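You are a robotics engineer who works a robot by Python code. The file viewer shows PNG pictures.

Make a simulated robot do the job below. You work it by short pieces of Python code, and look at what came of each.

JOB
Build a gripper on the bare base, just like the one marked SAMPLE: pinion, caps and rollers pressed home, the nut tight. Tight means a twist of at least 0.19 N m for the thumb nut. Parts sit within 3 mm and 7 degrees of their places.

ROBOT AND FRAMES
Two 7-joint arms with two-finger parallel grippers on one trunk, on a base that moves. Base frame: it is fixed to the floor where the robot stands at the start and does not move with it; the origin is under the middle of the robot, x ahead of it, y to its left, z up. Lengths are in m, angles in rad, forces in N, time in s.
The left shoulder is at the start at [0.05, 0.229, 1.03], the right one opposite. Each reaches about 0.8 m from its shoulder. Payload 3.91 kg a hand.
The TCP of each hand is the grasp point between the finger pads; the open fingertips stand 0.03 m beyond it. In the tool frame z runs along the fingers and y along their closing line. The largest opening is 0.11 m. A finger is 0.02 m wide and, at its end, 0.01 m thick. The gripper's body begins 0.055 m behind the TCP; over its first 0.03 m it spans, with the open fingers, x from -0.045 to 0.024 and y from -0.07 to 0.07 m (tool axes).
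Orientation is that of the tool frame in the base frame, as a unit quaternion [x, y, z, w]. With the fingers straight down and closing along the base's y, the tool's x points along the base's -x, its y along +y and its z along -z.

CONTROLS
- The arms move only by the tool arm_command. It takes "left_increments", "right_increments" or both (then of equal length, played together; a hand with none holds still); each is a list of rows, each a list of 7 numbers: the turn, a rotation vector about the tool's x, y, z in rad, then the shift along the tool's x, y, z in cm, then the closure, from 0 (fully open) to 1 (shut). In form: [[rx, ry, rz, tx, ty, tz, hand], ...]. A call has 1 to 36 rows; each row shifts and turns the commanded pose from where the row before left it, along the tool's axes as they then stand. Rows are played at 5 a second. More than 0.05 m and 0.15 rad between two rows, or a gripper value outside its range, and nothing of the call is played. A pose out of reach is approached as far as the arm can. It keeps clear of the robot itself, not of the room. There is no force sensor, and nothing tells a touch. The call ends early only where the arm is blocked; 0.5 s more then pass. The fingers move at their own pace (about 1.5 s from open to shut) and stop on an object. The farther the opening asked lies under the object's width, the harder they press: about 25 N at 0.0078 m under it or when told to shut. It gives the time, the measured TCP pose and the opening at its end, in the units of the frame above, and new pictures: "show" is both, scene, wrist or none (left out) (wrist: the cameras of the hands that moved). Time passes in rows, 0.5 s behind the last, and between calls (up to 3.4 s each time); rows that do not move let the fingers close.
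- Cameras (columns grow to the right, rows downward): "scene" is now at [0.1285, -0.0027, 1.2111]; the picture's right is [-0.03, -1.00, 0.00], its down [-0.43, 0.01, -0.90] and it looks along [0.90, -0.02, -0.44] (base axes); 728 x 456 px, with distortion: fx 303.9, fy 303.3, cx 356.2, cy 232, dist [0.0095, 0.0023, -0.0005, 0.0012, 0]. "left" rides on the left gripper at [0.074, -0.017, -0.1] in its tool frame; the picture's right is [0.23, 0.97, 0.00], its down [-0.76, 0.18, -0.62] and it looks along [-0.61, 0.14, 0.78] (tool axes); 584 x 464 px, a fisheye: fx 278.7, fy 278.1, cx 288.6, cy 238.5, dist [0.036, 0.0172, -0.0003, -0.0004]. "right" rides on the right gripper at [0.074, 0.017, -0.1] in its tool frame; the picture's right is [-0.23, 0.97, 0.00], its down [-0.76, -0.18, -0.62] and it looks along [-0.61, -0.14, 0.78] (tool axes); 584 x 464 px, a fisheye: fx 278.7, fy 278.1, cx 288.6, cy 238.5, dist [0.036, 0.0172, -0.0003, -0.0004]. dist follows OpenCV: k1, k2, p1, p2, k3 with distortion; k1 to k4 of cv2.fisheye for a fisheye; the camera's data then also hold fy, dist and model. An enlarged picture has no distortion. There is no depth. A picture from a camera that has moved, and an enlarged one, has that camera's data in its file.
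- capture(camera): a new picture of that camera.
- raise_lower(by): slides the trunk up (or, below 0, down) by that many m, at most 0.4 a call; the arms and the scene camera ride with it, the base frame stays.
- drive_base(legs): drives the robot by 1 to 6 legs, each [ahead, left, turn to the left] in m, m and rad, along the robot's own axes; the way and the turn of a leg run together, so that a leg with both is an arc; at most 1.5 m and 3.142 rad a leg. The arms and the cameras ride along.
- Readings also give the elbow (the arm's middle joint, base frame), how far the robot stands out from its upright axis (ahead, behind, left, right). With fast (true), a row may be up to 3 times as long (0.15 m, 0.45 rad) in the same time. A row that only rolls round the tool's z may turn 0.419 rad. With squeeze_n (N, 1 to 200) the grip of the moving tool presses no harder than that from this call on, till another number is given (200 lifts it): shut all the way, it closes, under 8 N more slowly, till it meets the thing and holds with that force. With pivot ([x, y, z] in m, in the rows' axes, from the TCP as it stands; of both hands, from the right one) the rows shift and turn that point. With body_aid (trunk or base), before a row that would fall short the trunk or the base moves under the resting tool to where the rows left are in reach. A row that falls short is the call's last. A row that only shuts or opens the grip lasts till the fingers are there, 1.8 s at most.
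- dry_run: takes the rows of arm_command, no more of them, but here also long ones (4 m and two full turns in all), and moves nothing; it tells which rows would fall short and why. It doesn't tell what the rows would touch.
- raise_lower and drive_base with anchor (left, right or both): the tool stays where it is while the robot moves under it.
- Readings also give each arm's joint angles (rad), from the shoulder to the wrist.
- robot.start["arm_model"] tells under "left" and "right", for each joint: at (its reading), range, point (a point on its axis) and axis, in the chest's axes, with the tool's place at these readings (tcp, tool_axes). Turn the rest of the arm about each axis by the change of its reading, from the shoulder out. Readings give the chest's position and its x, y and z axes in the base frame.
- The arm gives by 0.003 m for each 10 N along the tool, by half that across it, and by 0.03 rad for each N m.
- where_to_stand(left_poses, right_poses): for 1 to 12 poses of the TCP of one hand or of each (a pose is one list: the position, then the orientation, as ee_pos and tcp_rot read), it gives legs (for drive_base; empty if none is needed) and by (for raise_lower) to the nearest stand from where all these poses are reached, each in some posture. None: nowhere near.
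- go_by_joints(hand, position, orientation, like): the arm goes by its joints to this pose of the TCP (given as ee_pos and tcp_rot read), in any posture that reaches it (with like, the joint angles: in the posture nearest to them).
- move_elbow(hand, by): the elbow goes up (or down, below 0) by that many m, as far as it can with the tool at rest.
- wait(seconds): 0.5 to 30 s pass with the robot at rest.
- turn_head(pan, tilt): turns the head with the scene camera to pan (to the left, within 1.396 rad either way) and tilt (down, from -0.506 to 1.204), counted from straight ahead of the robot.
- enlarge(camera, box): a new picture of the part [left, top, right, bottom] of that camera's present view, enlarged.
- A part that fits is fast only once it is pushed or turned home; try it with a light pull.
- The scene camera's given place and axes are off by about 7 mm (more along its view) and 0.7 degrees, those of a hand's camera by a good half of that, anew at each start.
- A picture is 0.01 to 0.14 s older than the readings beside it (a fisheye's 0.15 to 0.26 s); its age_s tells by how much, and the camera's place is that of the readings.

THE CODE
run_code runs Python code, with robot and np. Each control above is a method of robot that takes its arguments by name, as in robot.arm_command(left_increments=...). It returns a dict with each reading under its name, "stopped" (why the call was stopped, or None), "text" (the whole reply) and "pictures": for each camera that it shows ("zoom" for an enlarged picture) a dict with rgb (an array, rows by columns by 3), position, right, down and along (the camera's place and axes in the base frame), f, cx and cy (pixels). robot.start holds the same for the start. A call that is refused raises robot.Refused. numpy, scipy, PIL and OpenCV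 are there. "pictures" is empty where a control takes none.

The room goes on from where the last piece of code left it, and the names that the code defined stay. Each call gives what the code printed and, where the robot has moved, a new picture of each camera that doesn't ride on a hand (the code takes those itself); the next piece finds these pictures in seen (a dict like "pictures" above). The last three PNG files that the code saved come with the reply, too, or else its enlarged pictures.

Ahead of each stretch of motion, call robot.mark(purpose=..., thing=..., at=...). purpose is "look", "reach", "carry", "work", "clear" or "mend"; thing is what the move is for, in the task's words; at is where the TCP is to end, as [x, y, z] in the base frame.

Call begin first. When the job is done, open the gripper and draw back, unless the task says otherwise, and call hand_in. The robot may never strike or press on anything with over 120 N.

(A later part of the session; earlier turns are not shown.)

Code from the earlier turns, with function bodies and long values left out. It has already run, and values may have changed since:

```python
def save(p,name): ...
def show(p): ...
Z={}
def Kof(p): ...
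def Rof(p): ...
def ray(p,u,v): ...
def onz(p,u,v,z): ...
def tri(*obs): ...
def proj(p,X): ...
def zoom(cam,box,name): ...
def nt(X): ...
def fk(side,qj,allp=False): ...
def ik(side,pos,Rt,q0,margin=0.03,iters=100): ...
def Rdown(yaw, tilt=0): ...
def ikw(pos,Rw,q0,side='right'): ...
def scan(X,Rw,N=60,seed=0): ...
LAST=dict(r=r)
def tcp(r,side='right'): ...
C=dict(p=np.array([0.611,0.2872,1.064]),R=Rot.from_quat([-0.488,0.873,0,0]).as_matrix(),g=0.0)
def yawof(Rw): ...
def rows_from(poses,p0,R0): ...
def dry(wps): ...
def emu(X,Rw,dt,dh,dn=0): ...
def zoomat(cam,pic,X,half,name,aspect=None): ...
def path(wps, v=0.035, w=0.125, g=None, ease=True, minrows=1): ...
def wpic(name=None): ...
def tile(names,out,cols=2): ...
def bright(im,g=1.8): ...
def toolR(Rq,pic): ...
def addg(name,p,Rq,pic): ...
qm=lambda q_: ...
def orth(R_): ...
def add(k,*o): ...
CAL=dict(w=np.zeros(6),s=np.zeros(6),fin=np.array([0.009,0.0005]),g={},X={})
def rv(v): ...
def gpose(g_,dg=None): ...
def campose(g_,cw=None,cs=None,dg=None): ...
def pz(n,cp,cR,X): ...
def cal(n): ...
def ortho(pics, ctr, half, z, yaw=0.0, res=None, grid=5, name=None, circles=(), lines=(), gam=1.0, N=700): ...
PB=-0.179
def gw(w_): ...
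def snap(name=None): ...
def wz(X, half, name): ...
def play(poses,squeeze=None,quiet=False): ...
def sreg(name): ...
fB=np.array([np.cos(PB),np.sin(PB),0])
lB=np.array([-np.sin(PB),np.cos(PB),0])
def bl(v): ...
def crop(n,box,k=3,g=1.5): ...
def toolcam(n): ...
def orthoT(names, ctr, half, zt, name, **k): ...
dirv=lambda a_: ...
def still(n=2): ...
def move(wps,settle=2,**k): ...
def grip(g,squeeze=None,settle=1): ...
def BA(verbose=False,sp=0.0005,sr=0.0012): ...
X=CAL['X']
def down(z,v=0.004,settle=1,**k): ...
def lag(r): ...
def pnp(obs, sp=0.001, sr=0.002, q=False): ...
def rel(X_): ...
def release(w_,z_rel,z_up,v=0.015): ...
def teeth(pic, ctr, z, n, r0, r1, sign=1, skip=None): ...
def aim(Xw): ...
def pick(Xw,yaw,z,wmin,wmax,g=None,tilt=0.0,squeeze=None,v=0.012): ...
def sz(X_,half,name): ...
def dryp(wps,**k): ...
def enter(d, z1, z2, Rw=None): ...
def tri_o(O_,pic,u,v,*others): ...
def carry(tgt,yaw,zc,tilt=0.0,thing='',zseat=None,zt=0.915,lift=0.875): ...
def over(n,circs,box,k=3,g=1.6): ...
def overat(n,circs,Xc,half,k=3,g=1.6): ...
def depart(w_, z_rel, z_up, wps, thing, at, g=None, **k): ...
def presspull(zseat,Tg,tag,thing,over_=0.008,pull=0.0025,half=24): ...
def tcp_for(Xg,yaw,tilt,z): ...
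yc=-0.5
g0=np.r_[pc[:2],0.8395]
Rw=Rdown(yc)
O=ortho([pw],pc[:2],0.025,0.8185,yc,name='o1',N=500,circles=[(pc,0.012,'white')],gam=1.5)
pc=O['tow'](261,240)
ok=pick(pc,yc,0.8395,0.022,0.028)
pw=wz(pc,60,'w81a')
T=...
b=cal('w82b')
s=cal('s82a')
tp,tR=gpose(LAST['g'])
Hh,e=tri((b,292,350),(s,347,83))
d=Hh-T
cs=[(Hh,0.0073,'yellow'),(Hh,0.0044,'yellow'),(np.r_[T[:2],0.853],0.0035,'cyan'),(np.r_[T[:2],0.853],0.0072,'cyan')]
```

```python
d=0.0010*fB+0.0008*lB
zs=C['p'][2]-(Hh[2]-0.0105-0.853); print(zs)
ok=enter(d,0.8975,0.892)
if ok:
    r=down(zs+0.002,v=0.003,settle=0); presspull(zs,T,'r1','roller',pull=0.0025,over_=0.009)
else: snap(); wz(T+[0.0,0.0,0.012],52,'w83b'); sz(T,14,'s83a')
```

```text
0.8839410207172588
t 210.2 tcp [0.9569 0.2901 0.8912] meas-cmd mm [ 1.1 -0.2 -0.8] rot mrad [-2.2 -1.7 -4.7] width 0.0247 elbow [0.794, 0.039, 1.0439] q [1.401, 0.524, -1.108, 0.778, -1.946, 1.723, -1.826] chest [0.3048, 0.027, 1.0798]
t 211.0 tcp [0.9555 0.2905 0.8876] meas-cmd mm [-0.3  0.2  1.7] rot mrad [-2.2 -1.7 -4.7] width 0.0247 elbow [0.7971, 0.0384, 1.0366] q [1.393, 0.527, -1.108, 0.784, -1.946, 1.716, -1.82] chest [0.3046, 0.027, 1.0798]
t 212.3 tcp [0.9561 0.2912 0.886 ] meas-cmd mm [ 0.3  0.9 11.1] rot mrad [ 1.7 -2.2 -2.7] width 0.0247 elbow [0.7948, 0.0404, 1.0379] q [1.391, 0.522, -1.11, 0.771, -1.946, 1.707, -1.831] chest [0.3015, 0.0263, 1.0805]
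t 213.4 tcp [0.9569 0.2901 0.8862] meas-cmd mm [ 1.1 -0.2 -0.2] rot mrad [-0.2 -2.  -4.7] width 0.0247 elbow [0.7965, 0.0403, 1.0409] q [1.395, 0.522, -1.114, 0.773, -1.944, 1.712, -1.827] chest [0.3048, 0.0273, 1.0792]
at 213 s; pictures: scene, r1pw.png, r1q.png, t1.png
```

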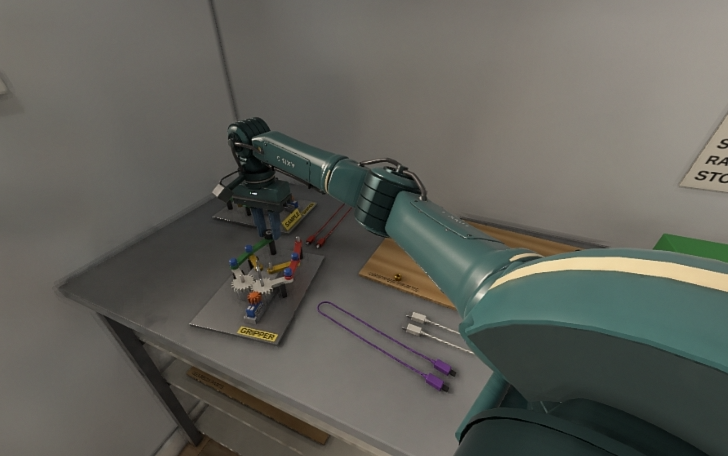

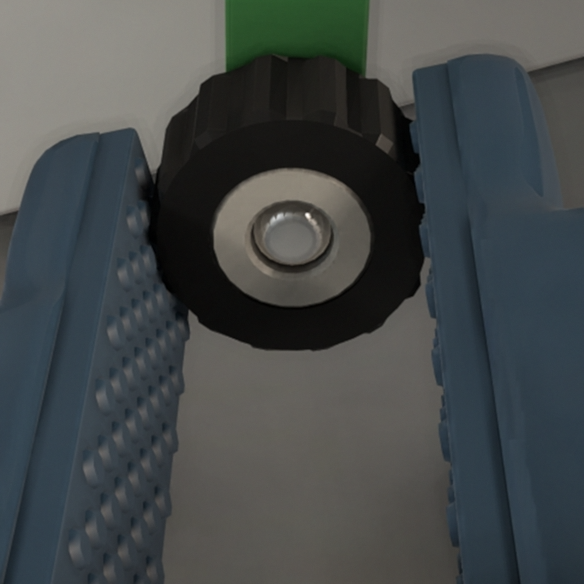

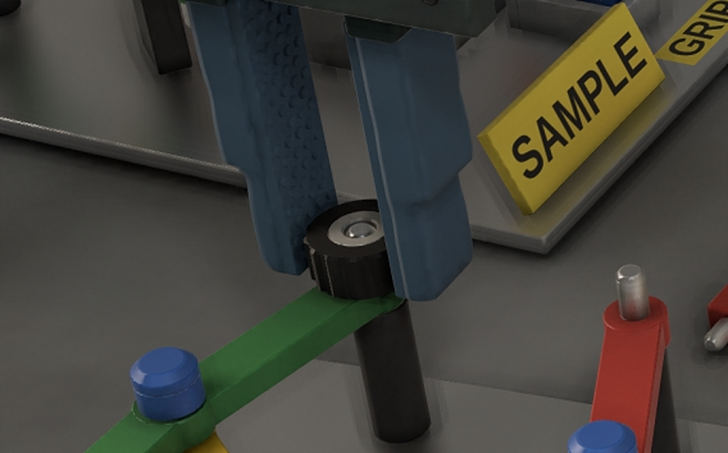

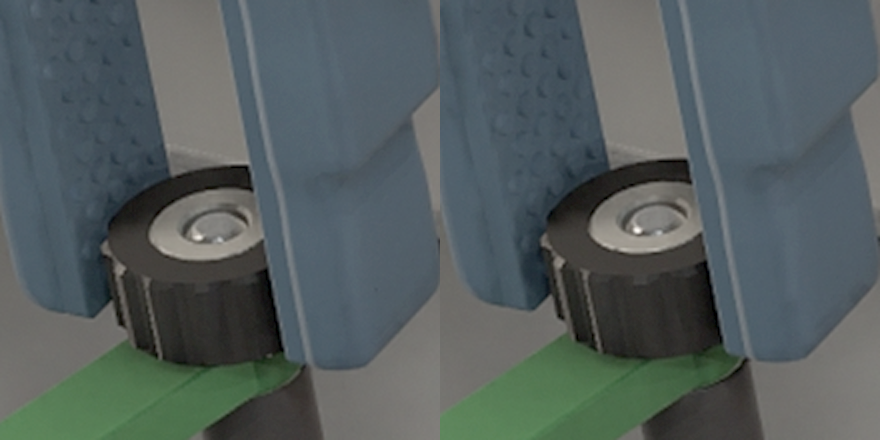

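```python
r=down(0.8885,v=0.004,settle=2)
snap(); sz(T,24,'r1q'); wz(T+[0,0,0.008],49,'r1qw'); tile([overat('r1'+k,[],T,130,2) for k in 'pq'],'t1.png')
```

```text
t 214.2 tcp [0.957  0.2914 0.8882] meas-cmd mm [ 1.2  1.1 -0.3] rot mrad [-0.5 -4.  -4.7] width 0.0247 elbow [0.7916, 0.0392, 1.0409] q [1.4, 0.524, -1.114, 0.777, -1.944, 1.717, -1.826] chest [0.3049, 0.0273, 1.0793]
at 214 s; pictures: scene, r1q.png, r1qw.png, t1.png
```

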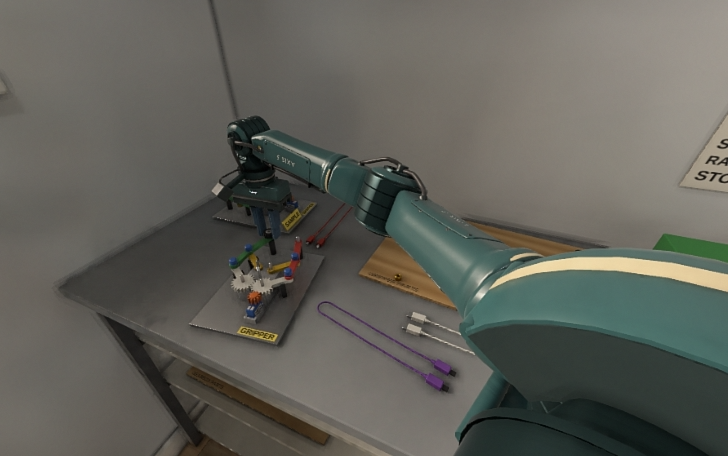

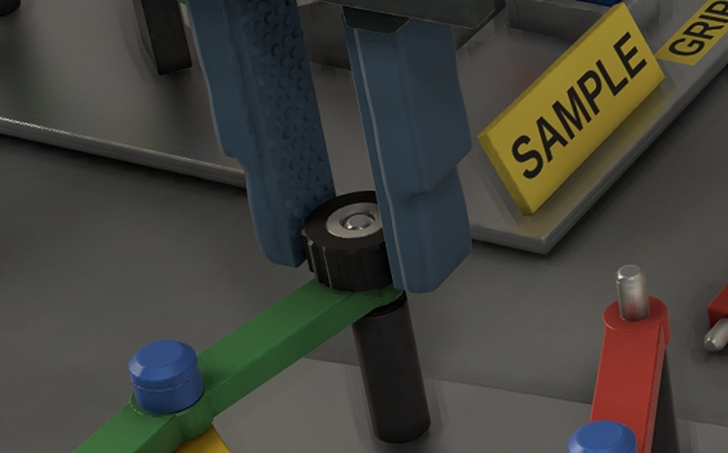

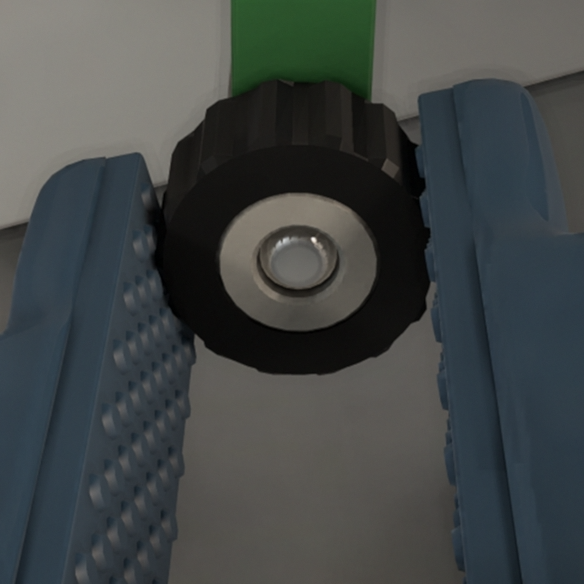

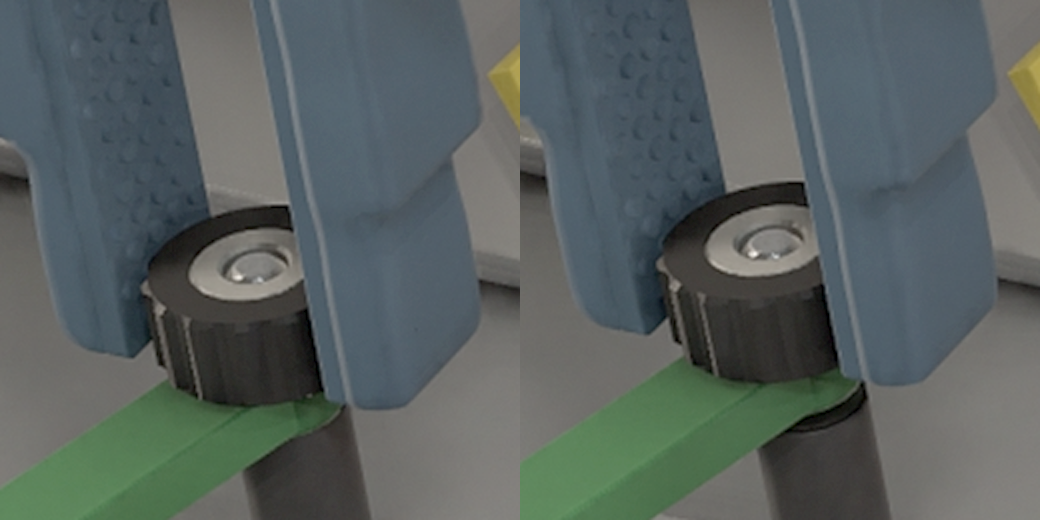

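```python
r=down(0.8838,v=0.004,settle=0)
robot.mark(purpose='clear',thing='roller',at=[C['p'][0],C['p'][1],0.915])
pc=X['rol2']; yc=-1.3; tl=0.2; g0=tcp_for(pc,yc,tl,0.8405); Rw=Rdown(yc,tl)
wps=[([0.96,0.2,0.92],Rdown(-0.35,0.02)),(g0+[-0.005,0.12,0.05],Rdown(yc+0.1,tl)),(g0+[0,0.04,0.03],Rw)]
print(dryp([(np.r_[C['p'][:2],0.915],C['R'])]+wps+[(g0+[0,0,0.022],Rw),(g0,Rw)]))
r=depart(0.038,0.8856,0.915,wps,'roller',g0,g=gw(0.042))
snap(); save(Z[LAST['g']],'wfull.png'); pw=wz(pc+[-0.03,-0.01,0.02],130,'w85a'); s=sz([0.89,0.265,0.85],38,'s85a')
```

```text
t 214.8 tcp [0.9575 0.2912 0.8856] meas-cmd mm [1.7 0.9 1.8] rot mrad [-0.5 -4.  -6.6] width 0.0247 elbow [0.7961, 0.0404, 1.0402] q [1.395, 0.524, -1.114, 0.775, -1.944, 1.71, -1.826] chest [0.3047, 0.0272, 1.0794]
(23, 'every row is in reach')
t 220.9 tcp [ 0.9852 -0.3578  0.8693] meas-cmd mm [-1.9  0.2 -1.2] rot mrad [ 1.2 -0.  -2.7] width 0.0415 elbow [0.6863, -0.3315, 1.1372] q [0.997, 1.958, -1.435, 1.23, -1.436, 1.248, -1.667] chest [0.3048, 0.0273, 1.0797]
at 221 s; pictures: scene, wfull.png, w85a.png, s85a.png
```

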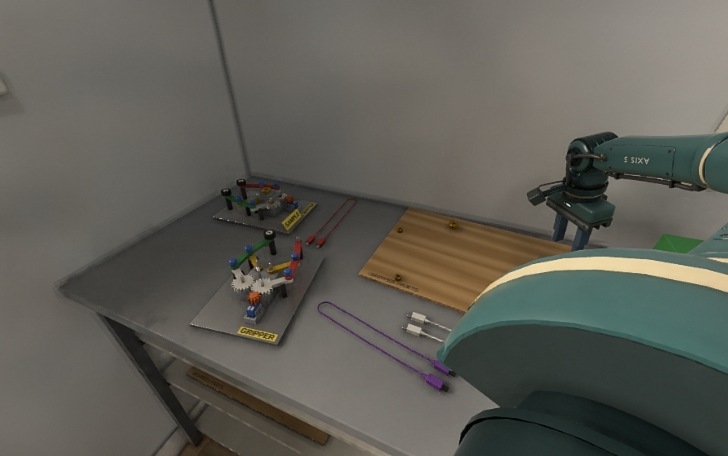

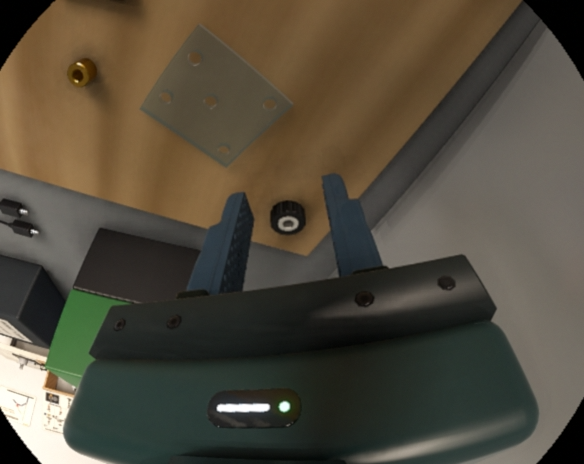

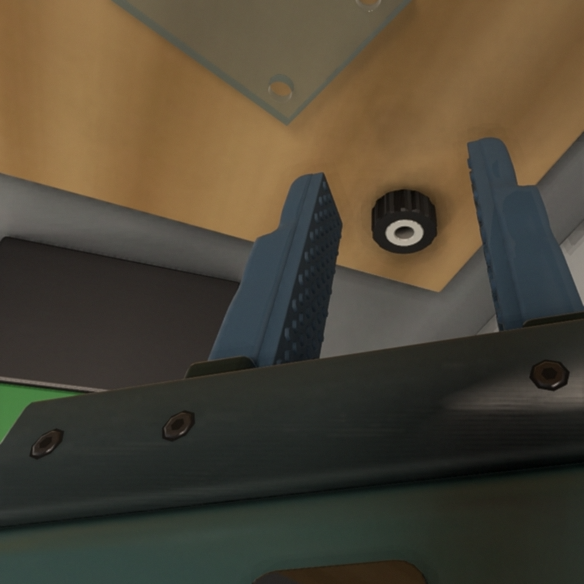

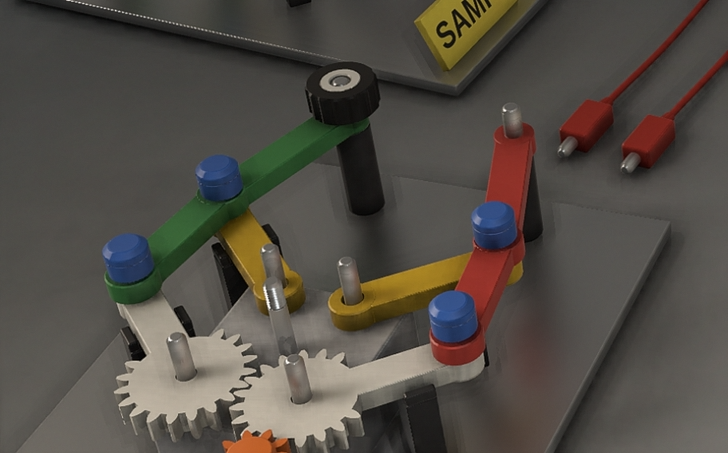

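```python
print(nt(onz(pw,5,237,0.801)),nt(onz(pw,240,282,0.801)),'wall',nt(onz(cal(LAST['g']),380,222,0.801)),nt(onz(cal(LAST['g']),530,30,0.801)))
pc=onz(pw,404,233,0.8195); print(pc,nt(pc))
g0=tcp_for(pc,yc,tl,0.8405)
cs=np.array([[x_,y_,z_] for x_ in (-0.045,0.024) for y_ in (-0.07,0.07) for z_ in (-0.055,-0.085)]); W=g0+cs@Rw.T; print(np.array([nt(w_) for w_ in W]).round(3))
X['sp4']=onz(cal(LAST['g']),78,74,0.817); print(X['sp4'])
cv=wz([0.945,-0.315,0.811],88,'cov1')
Oc=ortho([cv],[0.945,-0.315],0.055,0.811,0.0,name='o1',N=770)
```

```text
[ 0.9175 -0.1205  0.801 ] [ 1.016  -0.1182  0.801 ] wall [ 1.1496 -0.0268  0.801 ] [1.1443 0.1537 0.801 ]
[ 0.9904 -0.4063  0.8195] [ 1.0692 -0.0394  0.8195]
[[ 1.029 -0.103  0.903]
 [ 1.025 -0.098  0.933]
 [ 1.142 -0.021  0.903]
 [ 1.139 -0.016  0.933]
 [ 0.989 -0.048  0.89 ]
 [ 0.986 -0.043  0.919]
 [ 1.103  0.034  0.89 ]
 [ 1.099  0.038  0.919]]
[ 0.8744 -0.2912  0.817 ]
at 221 s; pictures: cov1.png, o1.png
```

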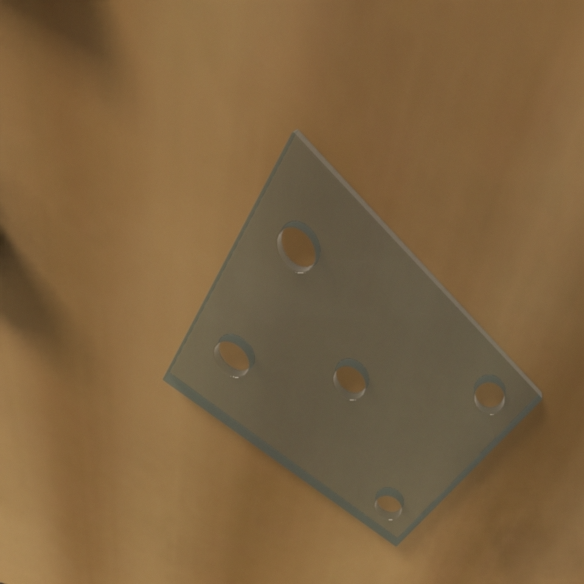

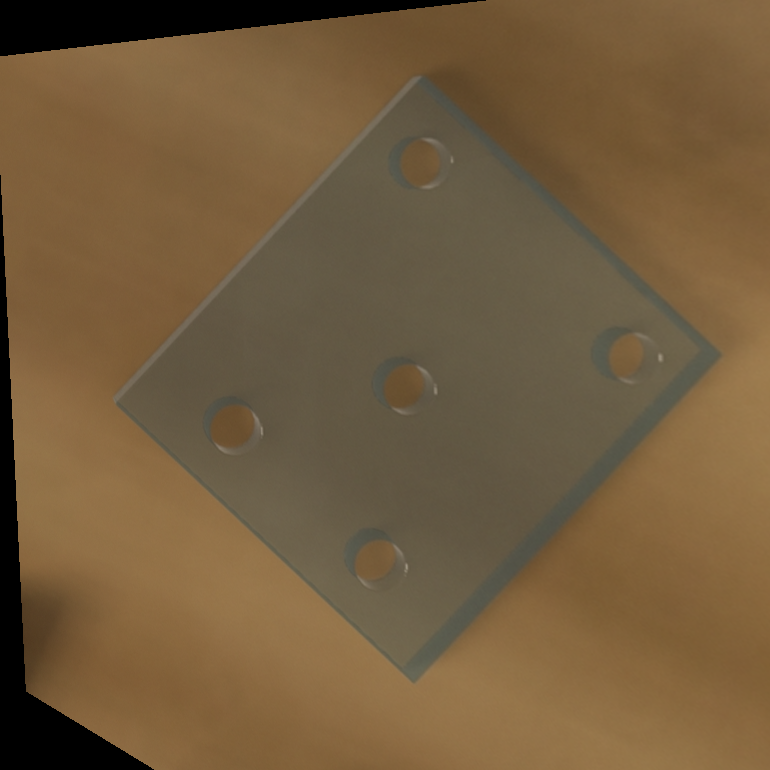

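```python
xy=aim(g0)
r=move([(np.r_[xy,0.862],Rw)],v=0.02)
snap(); pw=wz(pc,60,'w86a')
O=ortho([pw],pc[:2],0.025,0.8195,yc,name='o1',N=500,circles=[(pc,0.0073,'red')],gam=1.5)
```

```text
t 222.2 tcp [ 0.9882 -0.4008  0.8622] meas-cmd mm [-2.7  0.7  0.2] rot mrad [-1.6 -0.4 -2.7] width 0.0415 elbow [0.6889, -0.3335, 1.1276] q [1.016, 1.929, -1.511, 1.061, -1.368, 1.215, -1.826] chest [0.3048, 0.0273, 1.0796]
at 222 s; pictures: scene, w86a.png, o1.png
```

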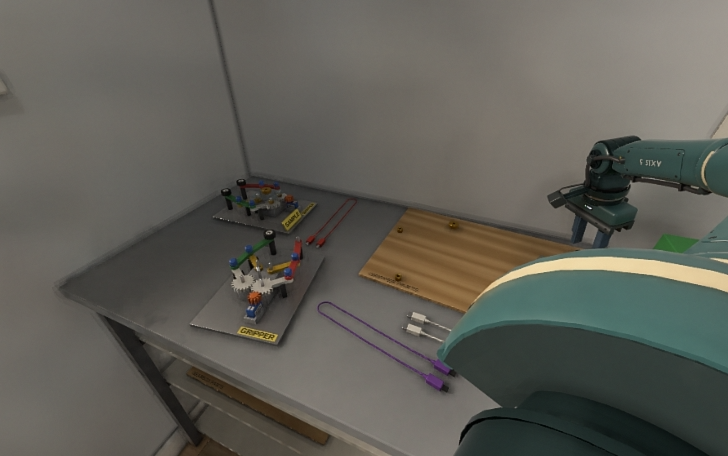

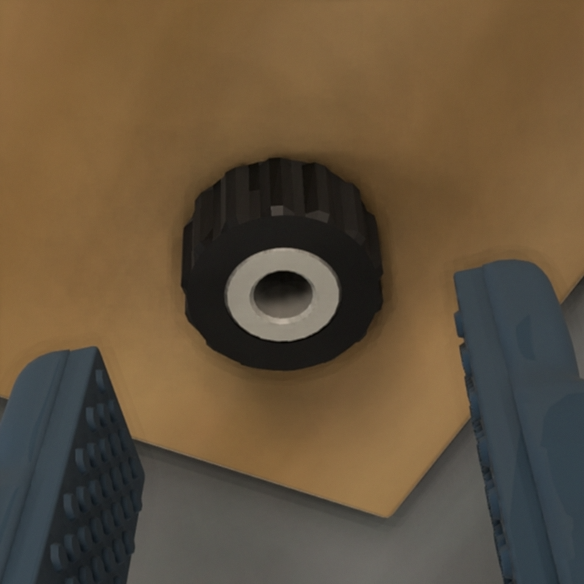

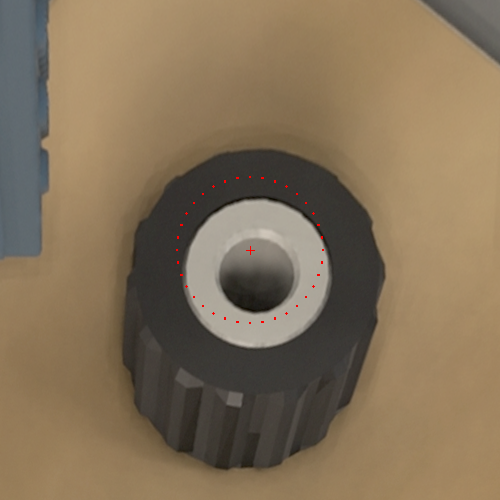

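```python
pc=O['tow'](258,273); g0=tcp_for(pc,yc,tl,0.8405)
ok=pick(g0,yc,0.8405,0.022,0.028,tilt=tl)
snap(); pw=wz(pc,60,'w87a')
if ok:
    T=X['tipR']; yp_=-0.35; r=carry(tcp_for(T,yp_,tl,0),yp_,0.9015,tilt=tl,thing='roller',zseat=0.886,zt=0.918,lift=0.865)
    snap(); a=wz(T+[-0.055,0.025,-0.005],105,'w88a'); b=wz(T+[0.0,0.0,0.012],52,'w88b'); s=sz(T+[-0.05,0.025,-0.005],30,'s88a'); s2=sz(T+[0,0,0.005],14,'s88b')
    tile(['s88a','s88b'],'t1.png',cols=1); save(Z['w88a'],'w88a.png'); save(Z['w88b'],'w88b.png')
```

```text
t 223.0 tcp [ 0.9887 -0.4001  0.8385] meas-cmd mm [-1.7 -0.1 -2. ] rot mrad [-1.6 -0.4 -2.7] width 0.0415 elbow [0.696, -0.3281, 1.1263] q [1.019, 1.904, -1.581, 1.052, -1.339, 1.154, -1.822] chest [0.3049, 0.0273, 1.0797]
t 224.0 tcp [ 0.9886 -0.4006  0.8387] meas-cmd mm [-1.8 -0.6 -1.8] rot mrad [-1.6 -0.4 -2.7] width 0.025 elbow [0.696, -0.3281, 1.1263] q [1.019, 1.904, -1.581, 1.051, -1.339, 1.154, -1.824] chest [0.3048, 0.0273, 1.0796]
t 228.9 tcp [0.9419 0.226  0.9025] meas-cmd mm [ 2.2 -0.3  1. ] rot mrad [ 0.9 -3.7 -7.5] width 0.025 elbow [0.8153, -0.0411, 1.0239] q [1.297, 0.785, -1.082, 1.318, -2.046, 1.815, -1.504] chest [0.3048, 0.0283, 1.0773]
at 229 s; pictures: scene, t1.png, w88a.png, w88b.png
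```

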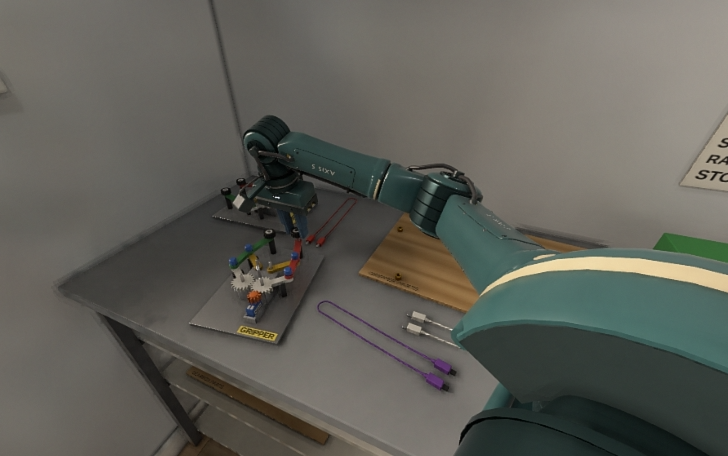

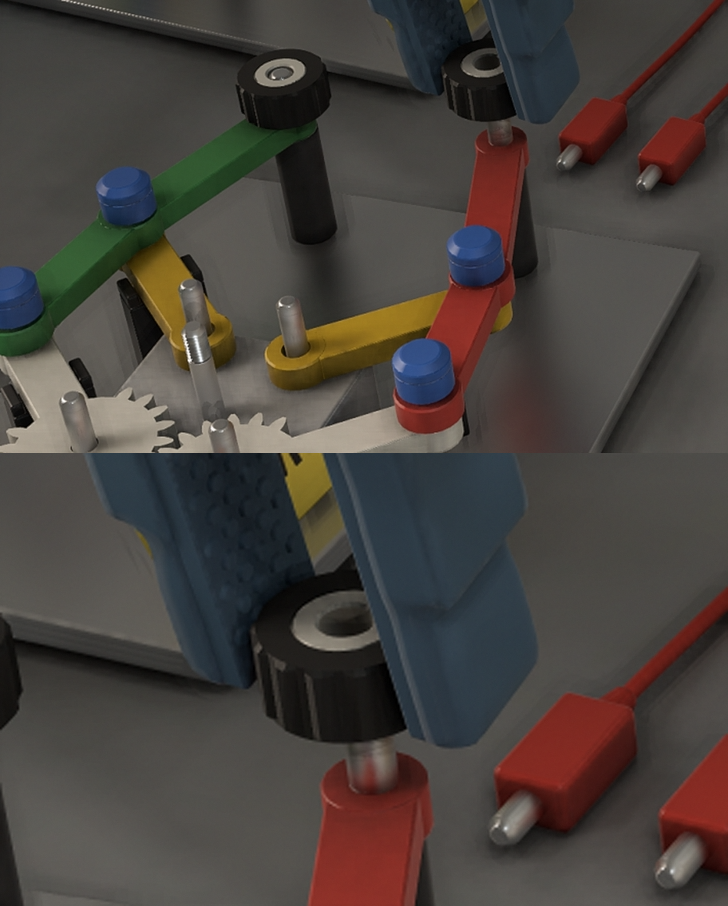

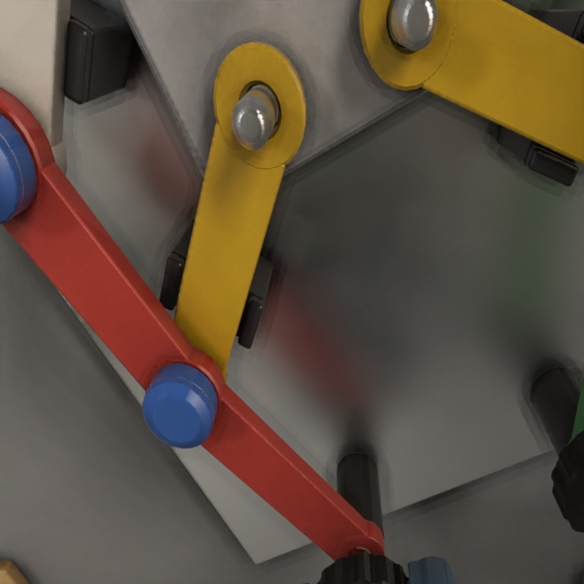

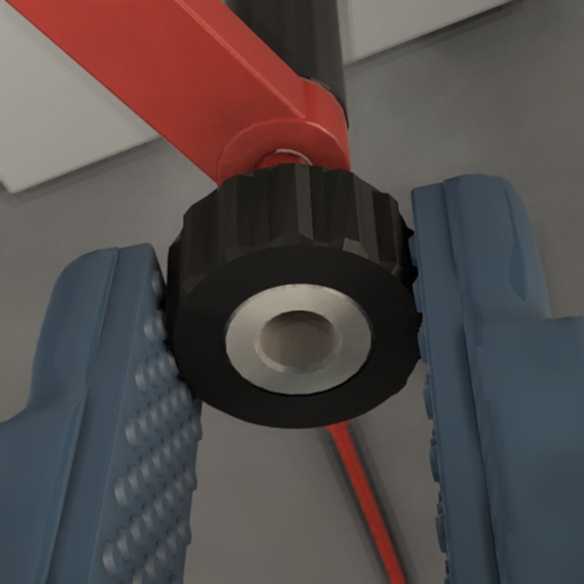

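```python
pnp([('w88a','FLt',411,21),('w88a','FRt',251,128),('w88a','pl_fr',257,564),('w88b',np.r_[T[:2],0.853],283,173)],sp=0.0015,sr=0.0015)
pnp([('s88a','STt',193,327),('s88a','FRt',287,301),('s88a','FLt',189,285),('s88a','RLt',72,398),('s88a','RRt',220,425)])
a=cal('w88a'); b=cal('w88b'); s=cal('s88b'); tp,tR=gpose(LAST['g'])
Hh,e=tri((b,298,340),(s,347,167)); d=Hh-T; print('roller',bl(d),e,tp[2]-Hh[2])
cs=[(Hh,0.0073,'yellow'),(Hh,0.0044,'yellow'),(np.r_[T[:2],0.853],0.0035,'cyan'),(np.r_[T[:2],0.853],0.0072,'cyan')]
tile([overat('w88b',cs,Hh-[0,0,0.012],170,2,1.6),overat('s88b',cs,Hh-[0,0,0.014],170,2,1.8)],'t1.png')
```

```text
pnp w89 [-1.2  1.  -0.9  0.6  1.  -2.1] res [ 3.4  1.6 -2.9 -0.9 -1.4 -2.1 -0.1 -0.1]
pnp S_w89 [-0.1 -0.1 -0.  -0.1  0.5  0.1] res [ 0.8  1.1  0.4  0.2  0.4 -0.5 -1.7 -0.8  0.2  0.1]
roller [ 0.0433  0.7941 14.729 ] [0.21, 0.21] 0.021881013717448328
at 229 s; pictures: t1.png
```

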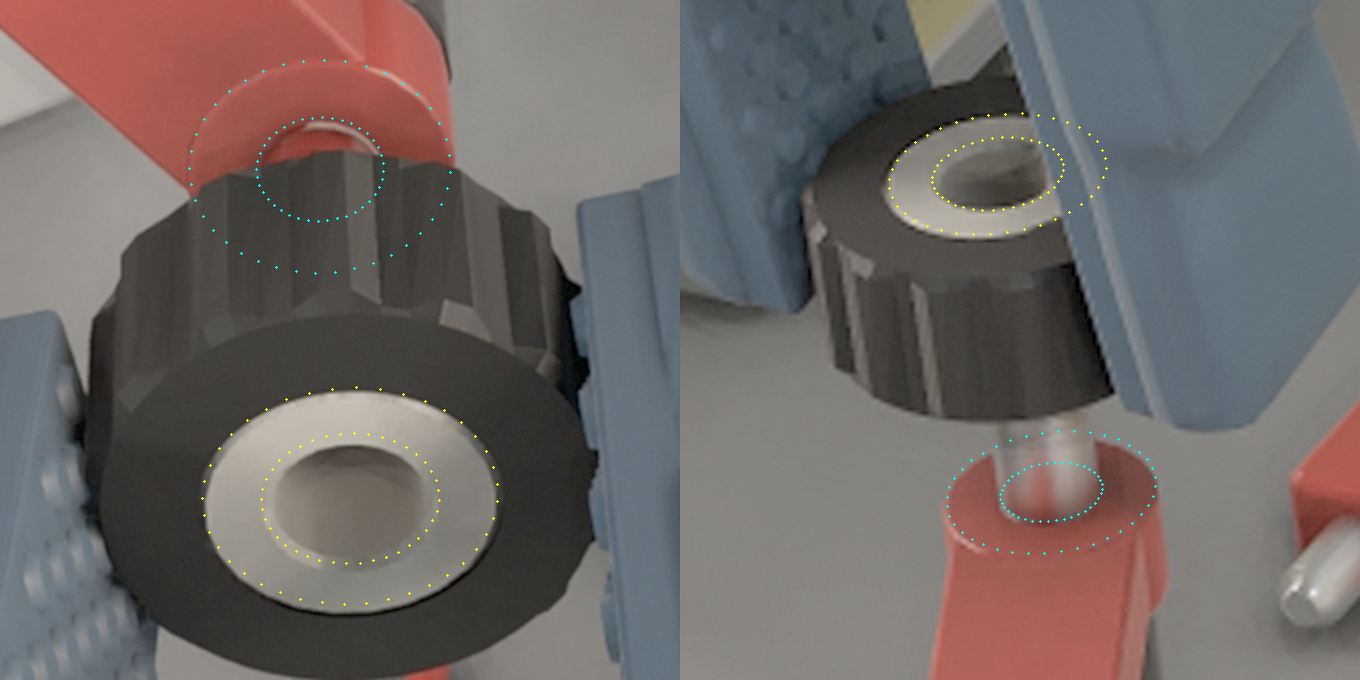

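```python
zs=C['p'][2]-(Hh[2]-0.012-0.853); print(zs)
robot.mark(purpose='carry',thing='roller 2 onto the red finger',at=[float(C['p'][0]),float(C['p'][1]),float(zs)])
ok=enter(0.0002*fB+0.00075*lB,0.900,0.8945); print(ok)
if ok:
    r=down(zs+0.002); print(lag(r))
    print(presspull(zs,T,'r2','roller',pull=0.003,over_=0.009))
else:
    snap(); sz(T,24,'r2x'); wz(T+[0,0,0.008],49,'r2xw')
```

```text
0.8868273752404828
t 229.9 tcp [0.9399 0.2263 0.8939] meas-cmd mm [ 0.6  0.7 -0.6] rot mrad [ 0.9 -3.7 -7.5] width 0.025 elbow [0.8158, -0.0413, 1.0226] q [1.285, 0.785, -1.086, 1.321, -2.049, 1.803, -1.501] chest [0.3048, 0.0284, 1.0773]
True
t 230.5 tcp [0.9391 0.2256 0.8891] meas-cmd mm [-0.2 -0.   0.3] rot mrad [ 0.9 -3.7 -7.5] width 0.025 elbow [0.8182, -0.0406, 1.0224] q [1.274, 0.787, -1.089, 1.323, -2.051, 1.791, -1.499] chest [0.3047, 0.0284, 1.0773]
0.00027262475951717047
t 231.8 tcp [0.9405 0.2264 0.886 ] meas-cmd mm [1.2 0.8 8.2] rot mrad [ 4.6 -6.4 -9. ] width 0.025 elbow [0.8138, -0.0439, 1.0171] q [1.269, 0.787, -1.091, 1.321, -2.054, 1.78, -1.497] chest [0.3038, 0.0266, 1.0778]
t 233.1 tcp [0.9396 0.2266 0.8906] meas-cmd mm [0.3 1.  0.8] rot mrad [ 0.9 -3.7 -7.5] width 0.025 elbow [0.8144, -0.0452, 1.0187] q [1.276, 0.789, -1.091, 1.325, -2.049, 1.791, -1.497] chest [0.3053, 0.0279, 1.0784]
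True
at 233 s; pictures: scene, r2pw.png, r2q.png, t1.png
```

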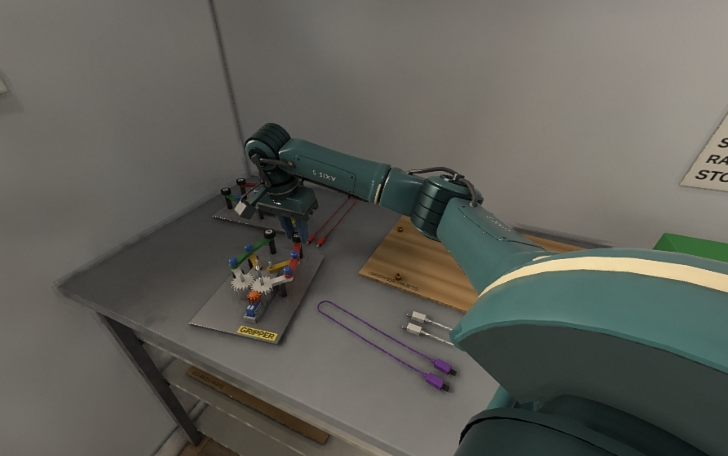

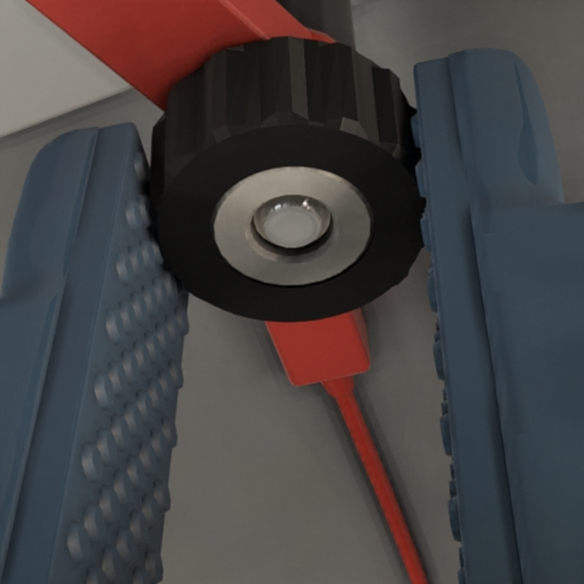

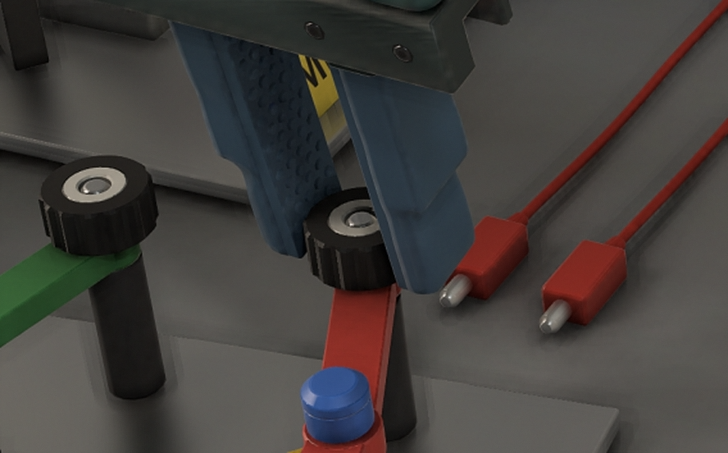

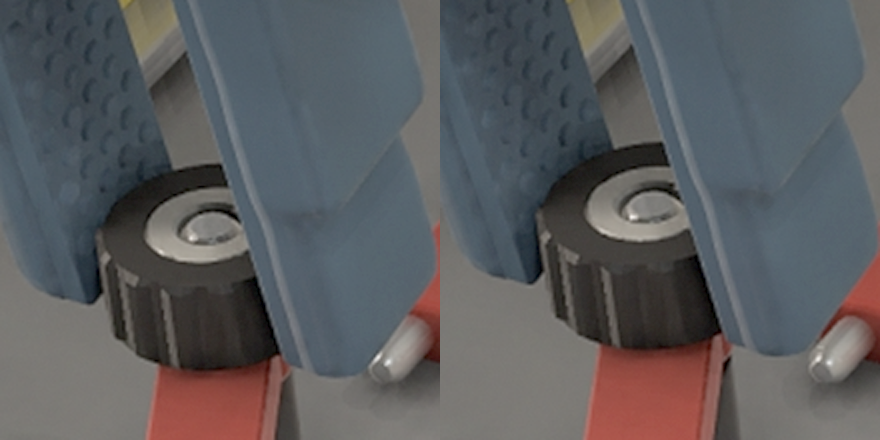

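```python
P=X['sp1']; yaw=-0.35
hov=np.r_[P[:2],0.866]
wp=[(np.r_[1.00,0.12,0.918],Rdown(yaw,0.1)),(np.r_[P[:2]+np.array([-0.008,0.015]),0.895],Rdown(yaw,0)),(hov,Rdown(yaw,0))]
print(nt(P)); n,tx=dryp([(np.r_[C['p'][:2],0.915],C['R'])]+wp,w=0.145); print(n,tx[:300])
if 'every row' in tx:
    down(zs-0.0015)
    robot.mark(purpose='clear',thing='roller 2',at=[float(C['p'][0]),float(C['p'][1]),0.915])
    r=depart(0.038,zs,0.915,wp,'spacer 1',hov,g=gw(0.034))
    snap(); c=wz(P,70,'s1h'); 
    O=ortho([c],P,0.025,0.817,yaw,'o1.png',[(P,0.00725)],1.0,600)
```

```text
[1.0008 0.3628 0.8165]
10 every row is in reach
t 233.9 tcp [0.9406 0.2259 0.8871] meas-cmd mm [1.3 0.3 1.8] rot mrad [-0.4  2.8 -3.6] width 0.025 elbow [0.8156, -0.0416, 1.0191] q [1.272, 0.787, -1.091, 1.316, -2.046, 1.785, -1.503] chest [0.3051, 0.0278, 1.0784]
t 237.8 tcp [ 1.0641 -0.0055  0.8637] meas-cmd mm [-1.  -0.5 -2.3] rot mrad [ 0.3  2.  -4. ] width 0.0344 elbow [0.8075, -0.1615, 1.0363] q [1.175, 1.173, -1.002, 0.963, -1.805, 1.649, -2.178] chest [0.3052, 0.0279, 1.0784]
Traceback (most recent call last):
  File "code129", line 10, in <module>
    O=ortho([c],P,0.025,0.817,yaw,'o1.png',[(P,0.00725)],1.0,600)
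  File "code30", line 21, in ortho
    for X,r_,col in circles:
                    ^^^^^^^
TypeError: 'int' object is not iterable
at 238 s; pictures: scene, s1h.png
```

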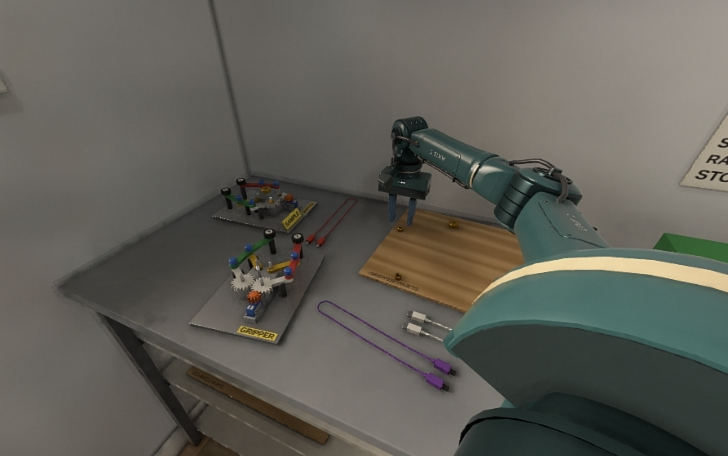

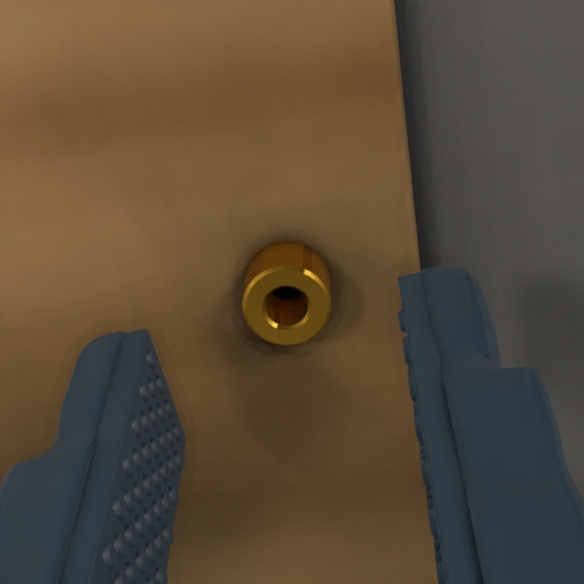

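```python
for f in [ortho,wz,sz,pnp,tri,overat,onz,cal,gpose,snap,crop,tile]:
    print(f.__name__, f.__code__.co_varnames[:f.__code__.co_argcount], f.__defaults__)
c=cal('s1h'); Pm=onz(c,286.5,306,0.817); print(Pm, (Pm-P)*1000)
a=onz(c,242,306,0.817); b=onz(c,331,306,0.817); print('dia',np.linalg.norm(a-b))
a=onz(c,262.5,306,0.817); b=onz(c,310.5,306,0.817); print('hole',np.linalg.norm(a-b))
cs=sz(P,20,'s1s')
print(proj(cs,Pm))
```

```text
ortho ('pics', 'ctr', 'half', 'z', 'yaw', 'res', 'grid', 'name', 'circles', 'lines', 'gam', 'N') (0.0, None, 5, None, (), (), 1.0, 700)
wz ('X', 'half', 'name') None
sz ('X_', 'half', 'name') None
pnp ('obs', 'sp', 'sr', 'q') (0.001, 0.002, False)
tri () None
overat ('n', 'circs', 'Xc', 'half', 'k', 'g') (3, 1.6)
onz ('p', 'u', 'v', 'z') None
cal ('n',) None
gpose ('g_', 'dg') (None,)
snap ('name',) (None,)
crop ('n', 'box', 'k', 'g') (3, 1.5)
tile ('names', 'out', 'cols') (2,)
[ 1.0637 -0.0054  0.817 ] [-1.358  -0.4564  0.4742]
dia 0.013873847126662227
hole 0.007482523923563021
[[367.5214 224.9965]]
at 238 s; pictures: s1s.png
```

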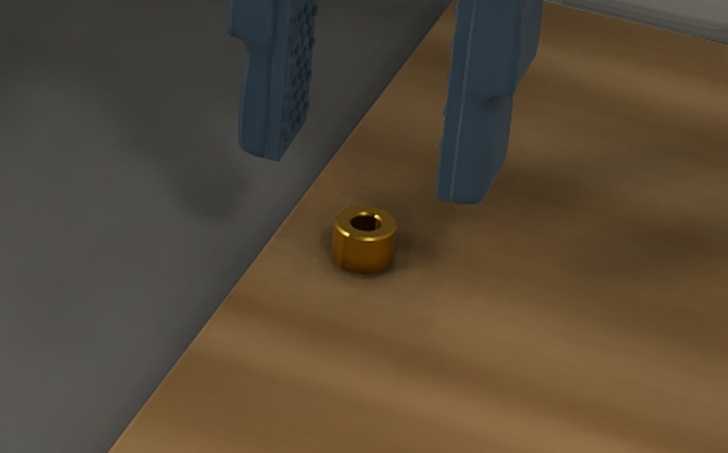

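```python
cs=cal('s1s'); Pt=tri((c,286.5,306),(cs,365,222.5)); print(Pt)
Pt=Pt[0] if isinstance(Pt,tuple) else Pt
# height: near bottom edge in scene picture
dn=np.array(cs['position'])[:2]-Pt[:2] if 'position' in cs else None
print(cs.keys())
dn=dn/np.linalg.norm(dn)
for z in [0.806,0.807,0.808,0.809,0.81]:
    print(z,proj(cs,np.r_[Pt[:2]+0.007*dn,z]))
print(proj(cs,np.r_[Pt[:2]+0.007*dn,Pt[2]]))
print(gpose(LAST['g'])[0],C['p'])
```

```text
(array([ 1.0632, -0.0049,  0.818 ]), [0.18, 0.18])
dict_keys(['position', 'right', 'down', 'along', 'f', 'cx', 'cy', 'age_s', 'rgb'])
0.806 [[359.7342 284.1935]]
0.807 [[360.0926 280.5199]]
0.808 [[360.4516 276.8409]]
0.809 [[360.8111 273.1565]]
0.81 [[361.1712 269.4666]]
[[364.0887 239.5658]]
[ 1.0641 -0.0055  0.8637] [ 1.0651 -0.005   0.866 ]
at 238 s; pictures: none, as the robot has not moved
```

```python
X['sp1']=Pt
ok=pick(Pt,yaw,0.8412,0.010,0.017)
if ok:
    zg=C['p'][2]; T=X['RLt']
    r=carry(T,PB,0.897,0.0,'spacer 1 onto the rear left post',0.877)
    snap(); c=wz(T,75,'s1c'); cs=sz(T,24,'s1cs')
```

```text
t 239.0 tcp [ 1.0658 -0.005   0.8397] meas-cmd mm [ 1.6 -0.6 -1.5] rot mrad [ 0.3  2.  -4. ] width 0.0344 elbow [0.8075, -0.1619, 1.0263] q [1.124, 1.166, -1.009, 0.956, -1.792, 1.592, -2.176] chest [0.3052, 0.0278, 1.0784]
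t 239.9 tcp [ 1.0658 -0.005   0.8396] meas-cmd mm [ 1.6 -0.6 -1.6] rot mrad [ 0.3  2.  -4. ] width 0.0124 elbow [0.8075, -0.1619, 1.0263] q [1.124, 1.166, -1.009, 0.956, -1.792, 1.592, -2.176] chest [0.3052, 0.0279, 1.0784]
t 243.2 tcp [0.8205 0.301  0.8965] meas-cmd mm [ 0.  -1.1 -0.5] rot mrad [ 5.8 -2.5 -5.2] width 0.0121 elbow [0.8054, 0.005, 1.0291] q [1.344, 0.637, -1.194, 1.408, -1.794, 1.77, -1.372] chest [0.3056, 0.0278, 1.0811]
at 243 s; pictures: scene, s1c.png, s1cs.png
```

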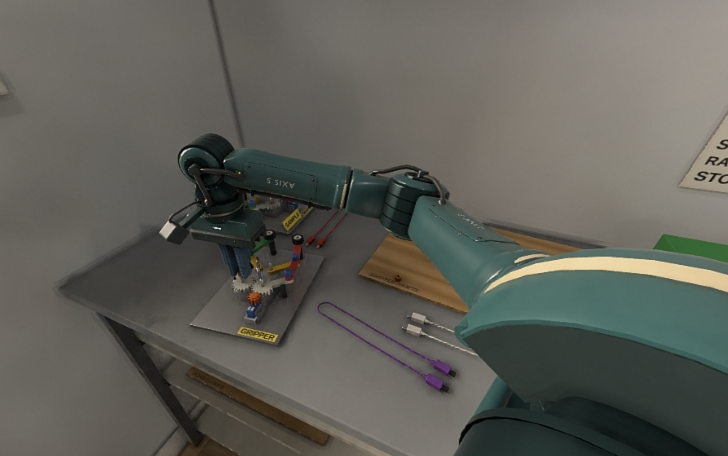

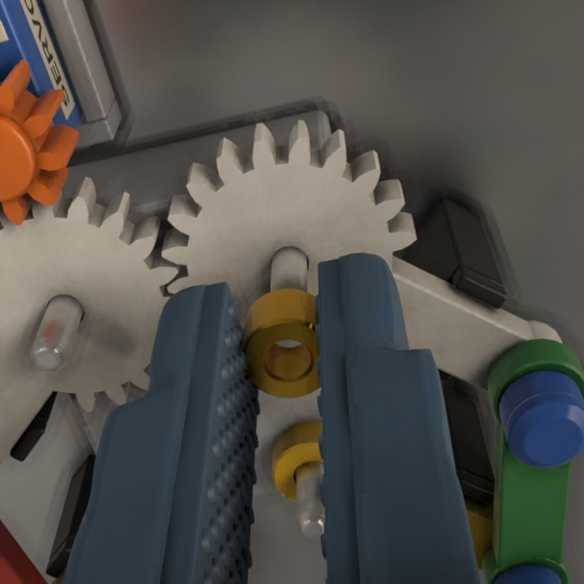

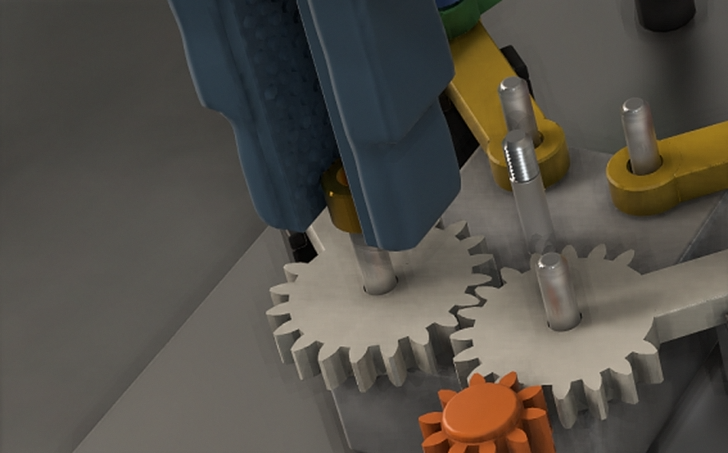

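```python
print(pnp([('s1c','RRt',49,358),('s1c','FLt',313,527),('s1cs','RRt',551,259.5),('s1cs','FRt',634,103.5),('s1cs','FLt',512,83),('s1cs','STt',516,136)],0.001))
tile([crop('s1c',(220,230,360,410),4,1.5),crop('s1cs',(290,140,430,320),4,1.7)],'t1.png')
tile([crop('s1c',(10,310,90,390),5,1.2),crop('s1c',(273,480,353,560),5,1.2)],'t2.png')
```

```text
pnp w93 [-124.3  142.   113.8   18.7 -121.7    4.1] res [-126.1  180.8 -249.2   70.2 -168.2 -258.7  -45.   103.9  274.3   85.1   99.7   -9.5]
None
at 243 s; pictures: t1.png, t2.png
```

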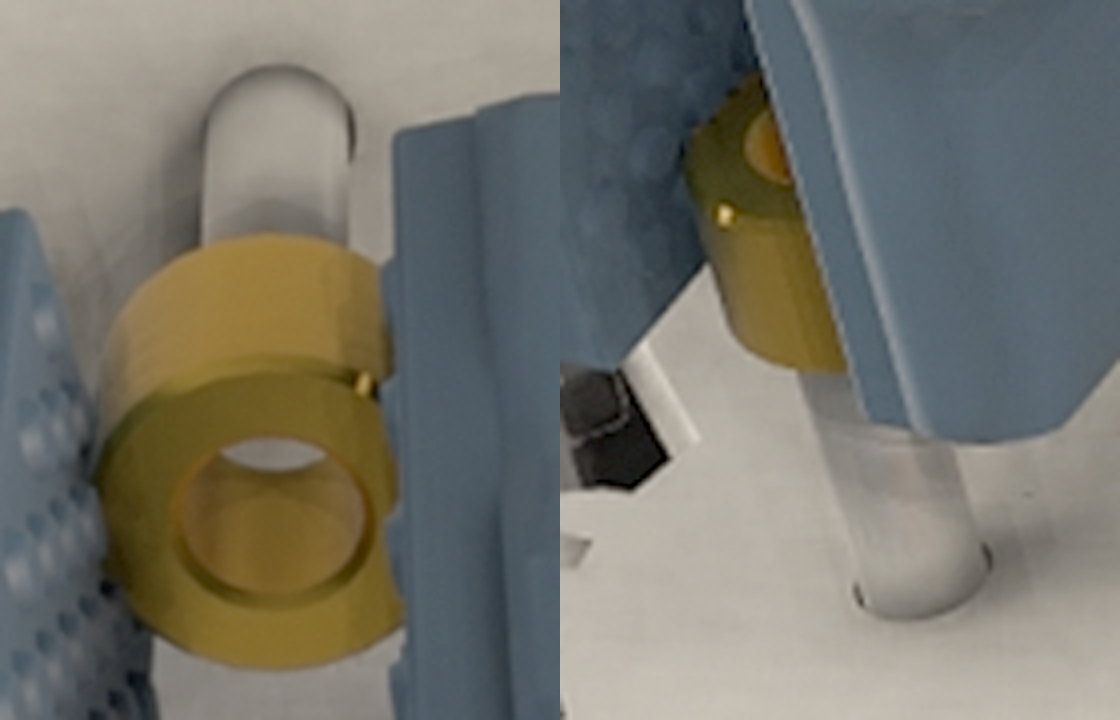

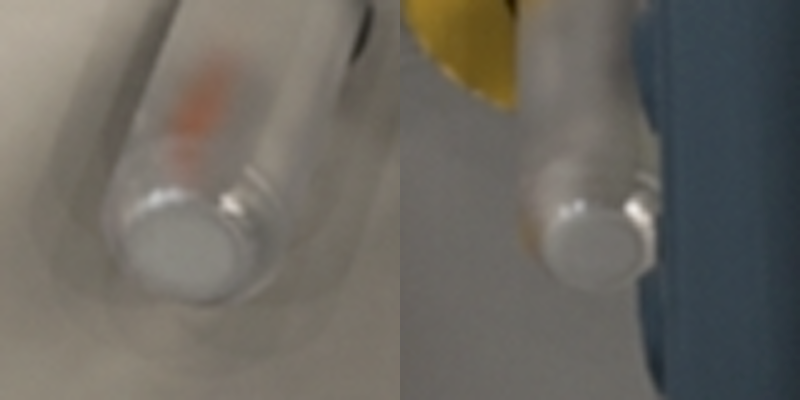

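```python
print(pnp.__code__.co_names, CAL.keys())
pnp([('s1c','RRt',46.5,359.3),('s1c','FLt',312,528.6)],0.001)
pnp([('s1cs','RRt',551,259.5),('s1cs','FRt',634,103.5),('s1cs','FLt',512,83),('s1cs','STt',516,136)],0.001)
c=cal('s1c'); cs=cal('s1cs')
Hh=onz(c,288.3,360,0.8965-0.0216); print(Hh,(Hh-T)*1000, (Hh-T)@fB*1000,(Hh-T)@lB*1000)
print(tri((c,288.3,360),(cs,344.5,176)))
```

```text
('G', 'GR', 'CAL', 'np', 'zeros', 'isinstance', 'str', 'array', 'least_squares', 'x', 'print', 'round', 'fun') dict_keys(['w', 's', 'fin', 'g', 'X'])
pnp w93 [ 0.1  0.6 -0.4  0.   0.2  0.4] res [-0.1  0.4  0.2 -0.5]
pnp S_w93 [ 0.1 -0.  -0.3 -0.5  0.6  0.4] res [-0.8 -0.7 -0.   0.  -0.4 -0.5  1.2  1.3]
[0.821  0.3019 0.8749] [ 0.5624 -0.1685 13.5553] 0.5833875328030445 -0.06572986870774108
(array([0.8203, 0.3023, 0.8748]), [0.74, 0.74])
at 243 s; pictures: none, as the robot has not moved
```

```python
Hh=np.array([0.8206,0.3022,0.8747])
cir=[(Hh,0.007,(255,0,0)),(Hh,0.0037,(255,0,0)),(Hh-[0,0,0.009],0.007,(0,255,0)),(T,0.003,(0,0,255)),(np.r_[T[:2],0.845],0.003,(0,0,255))]
tile([overat('s1c',cir,T,90,4),overat('s1cs',cir,T,90,4)],'t1.png')
```

```text
at 243 s; pictures: t1.png
```

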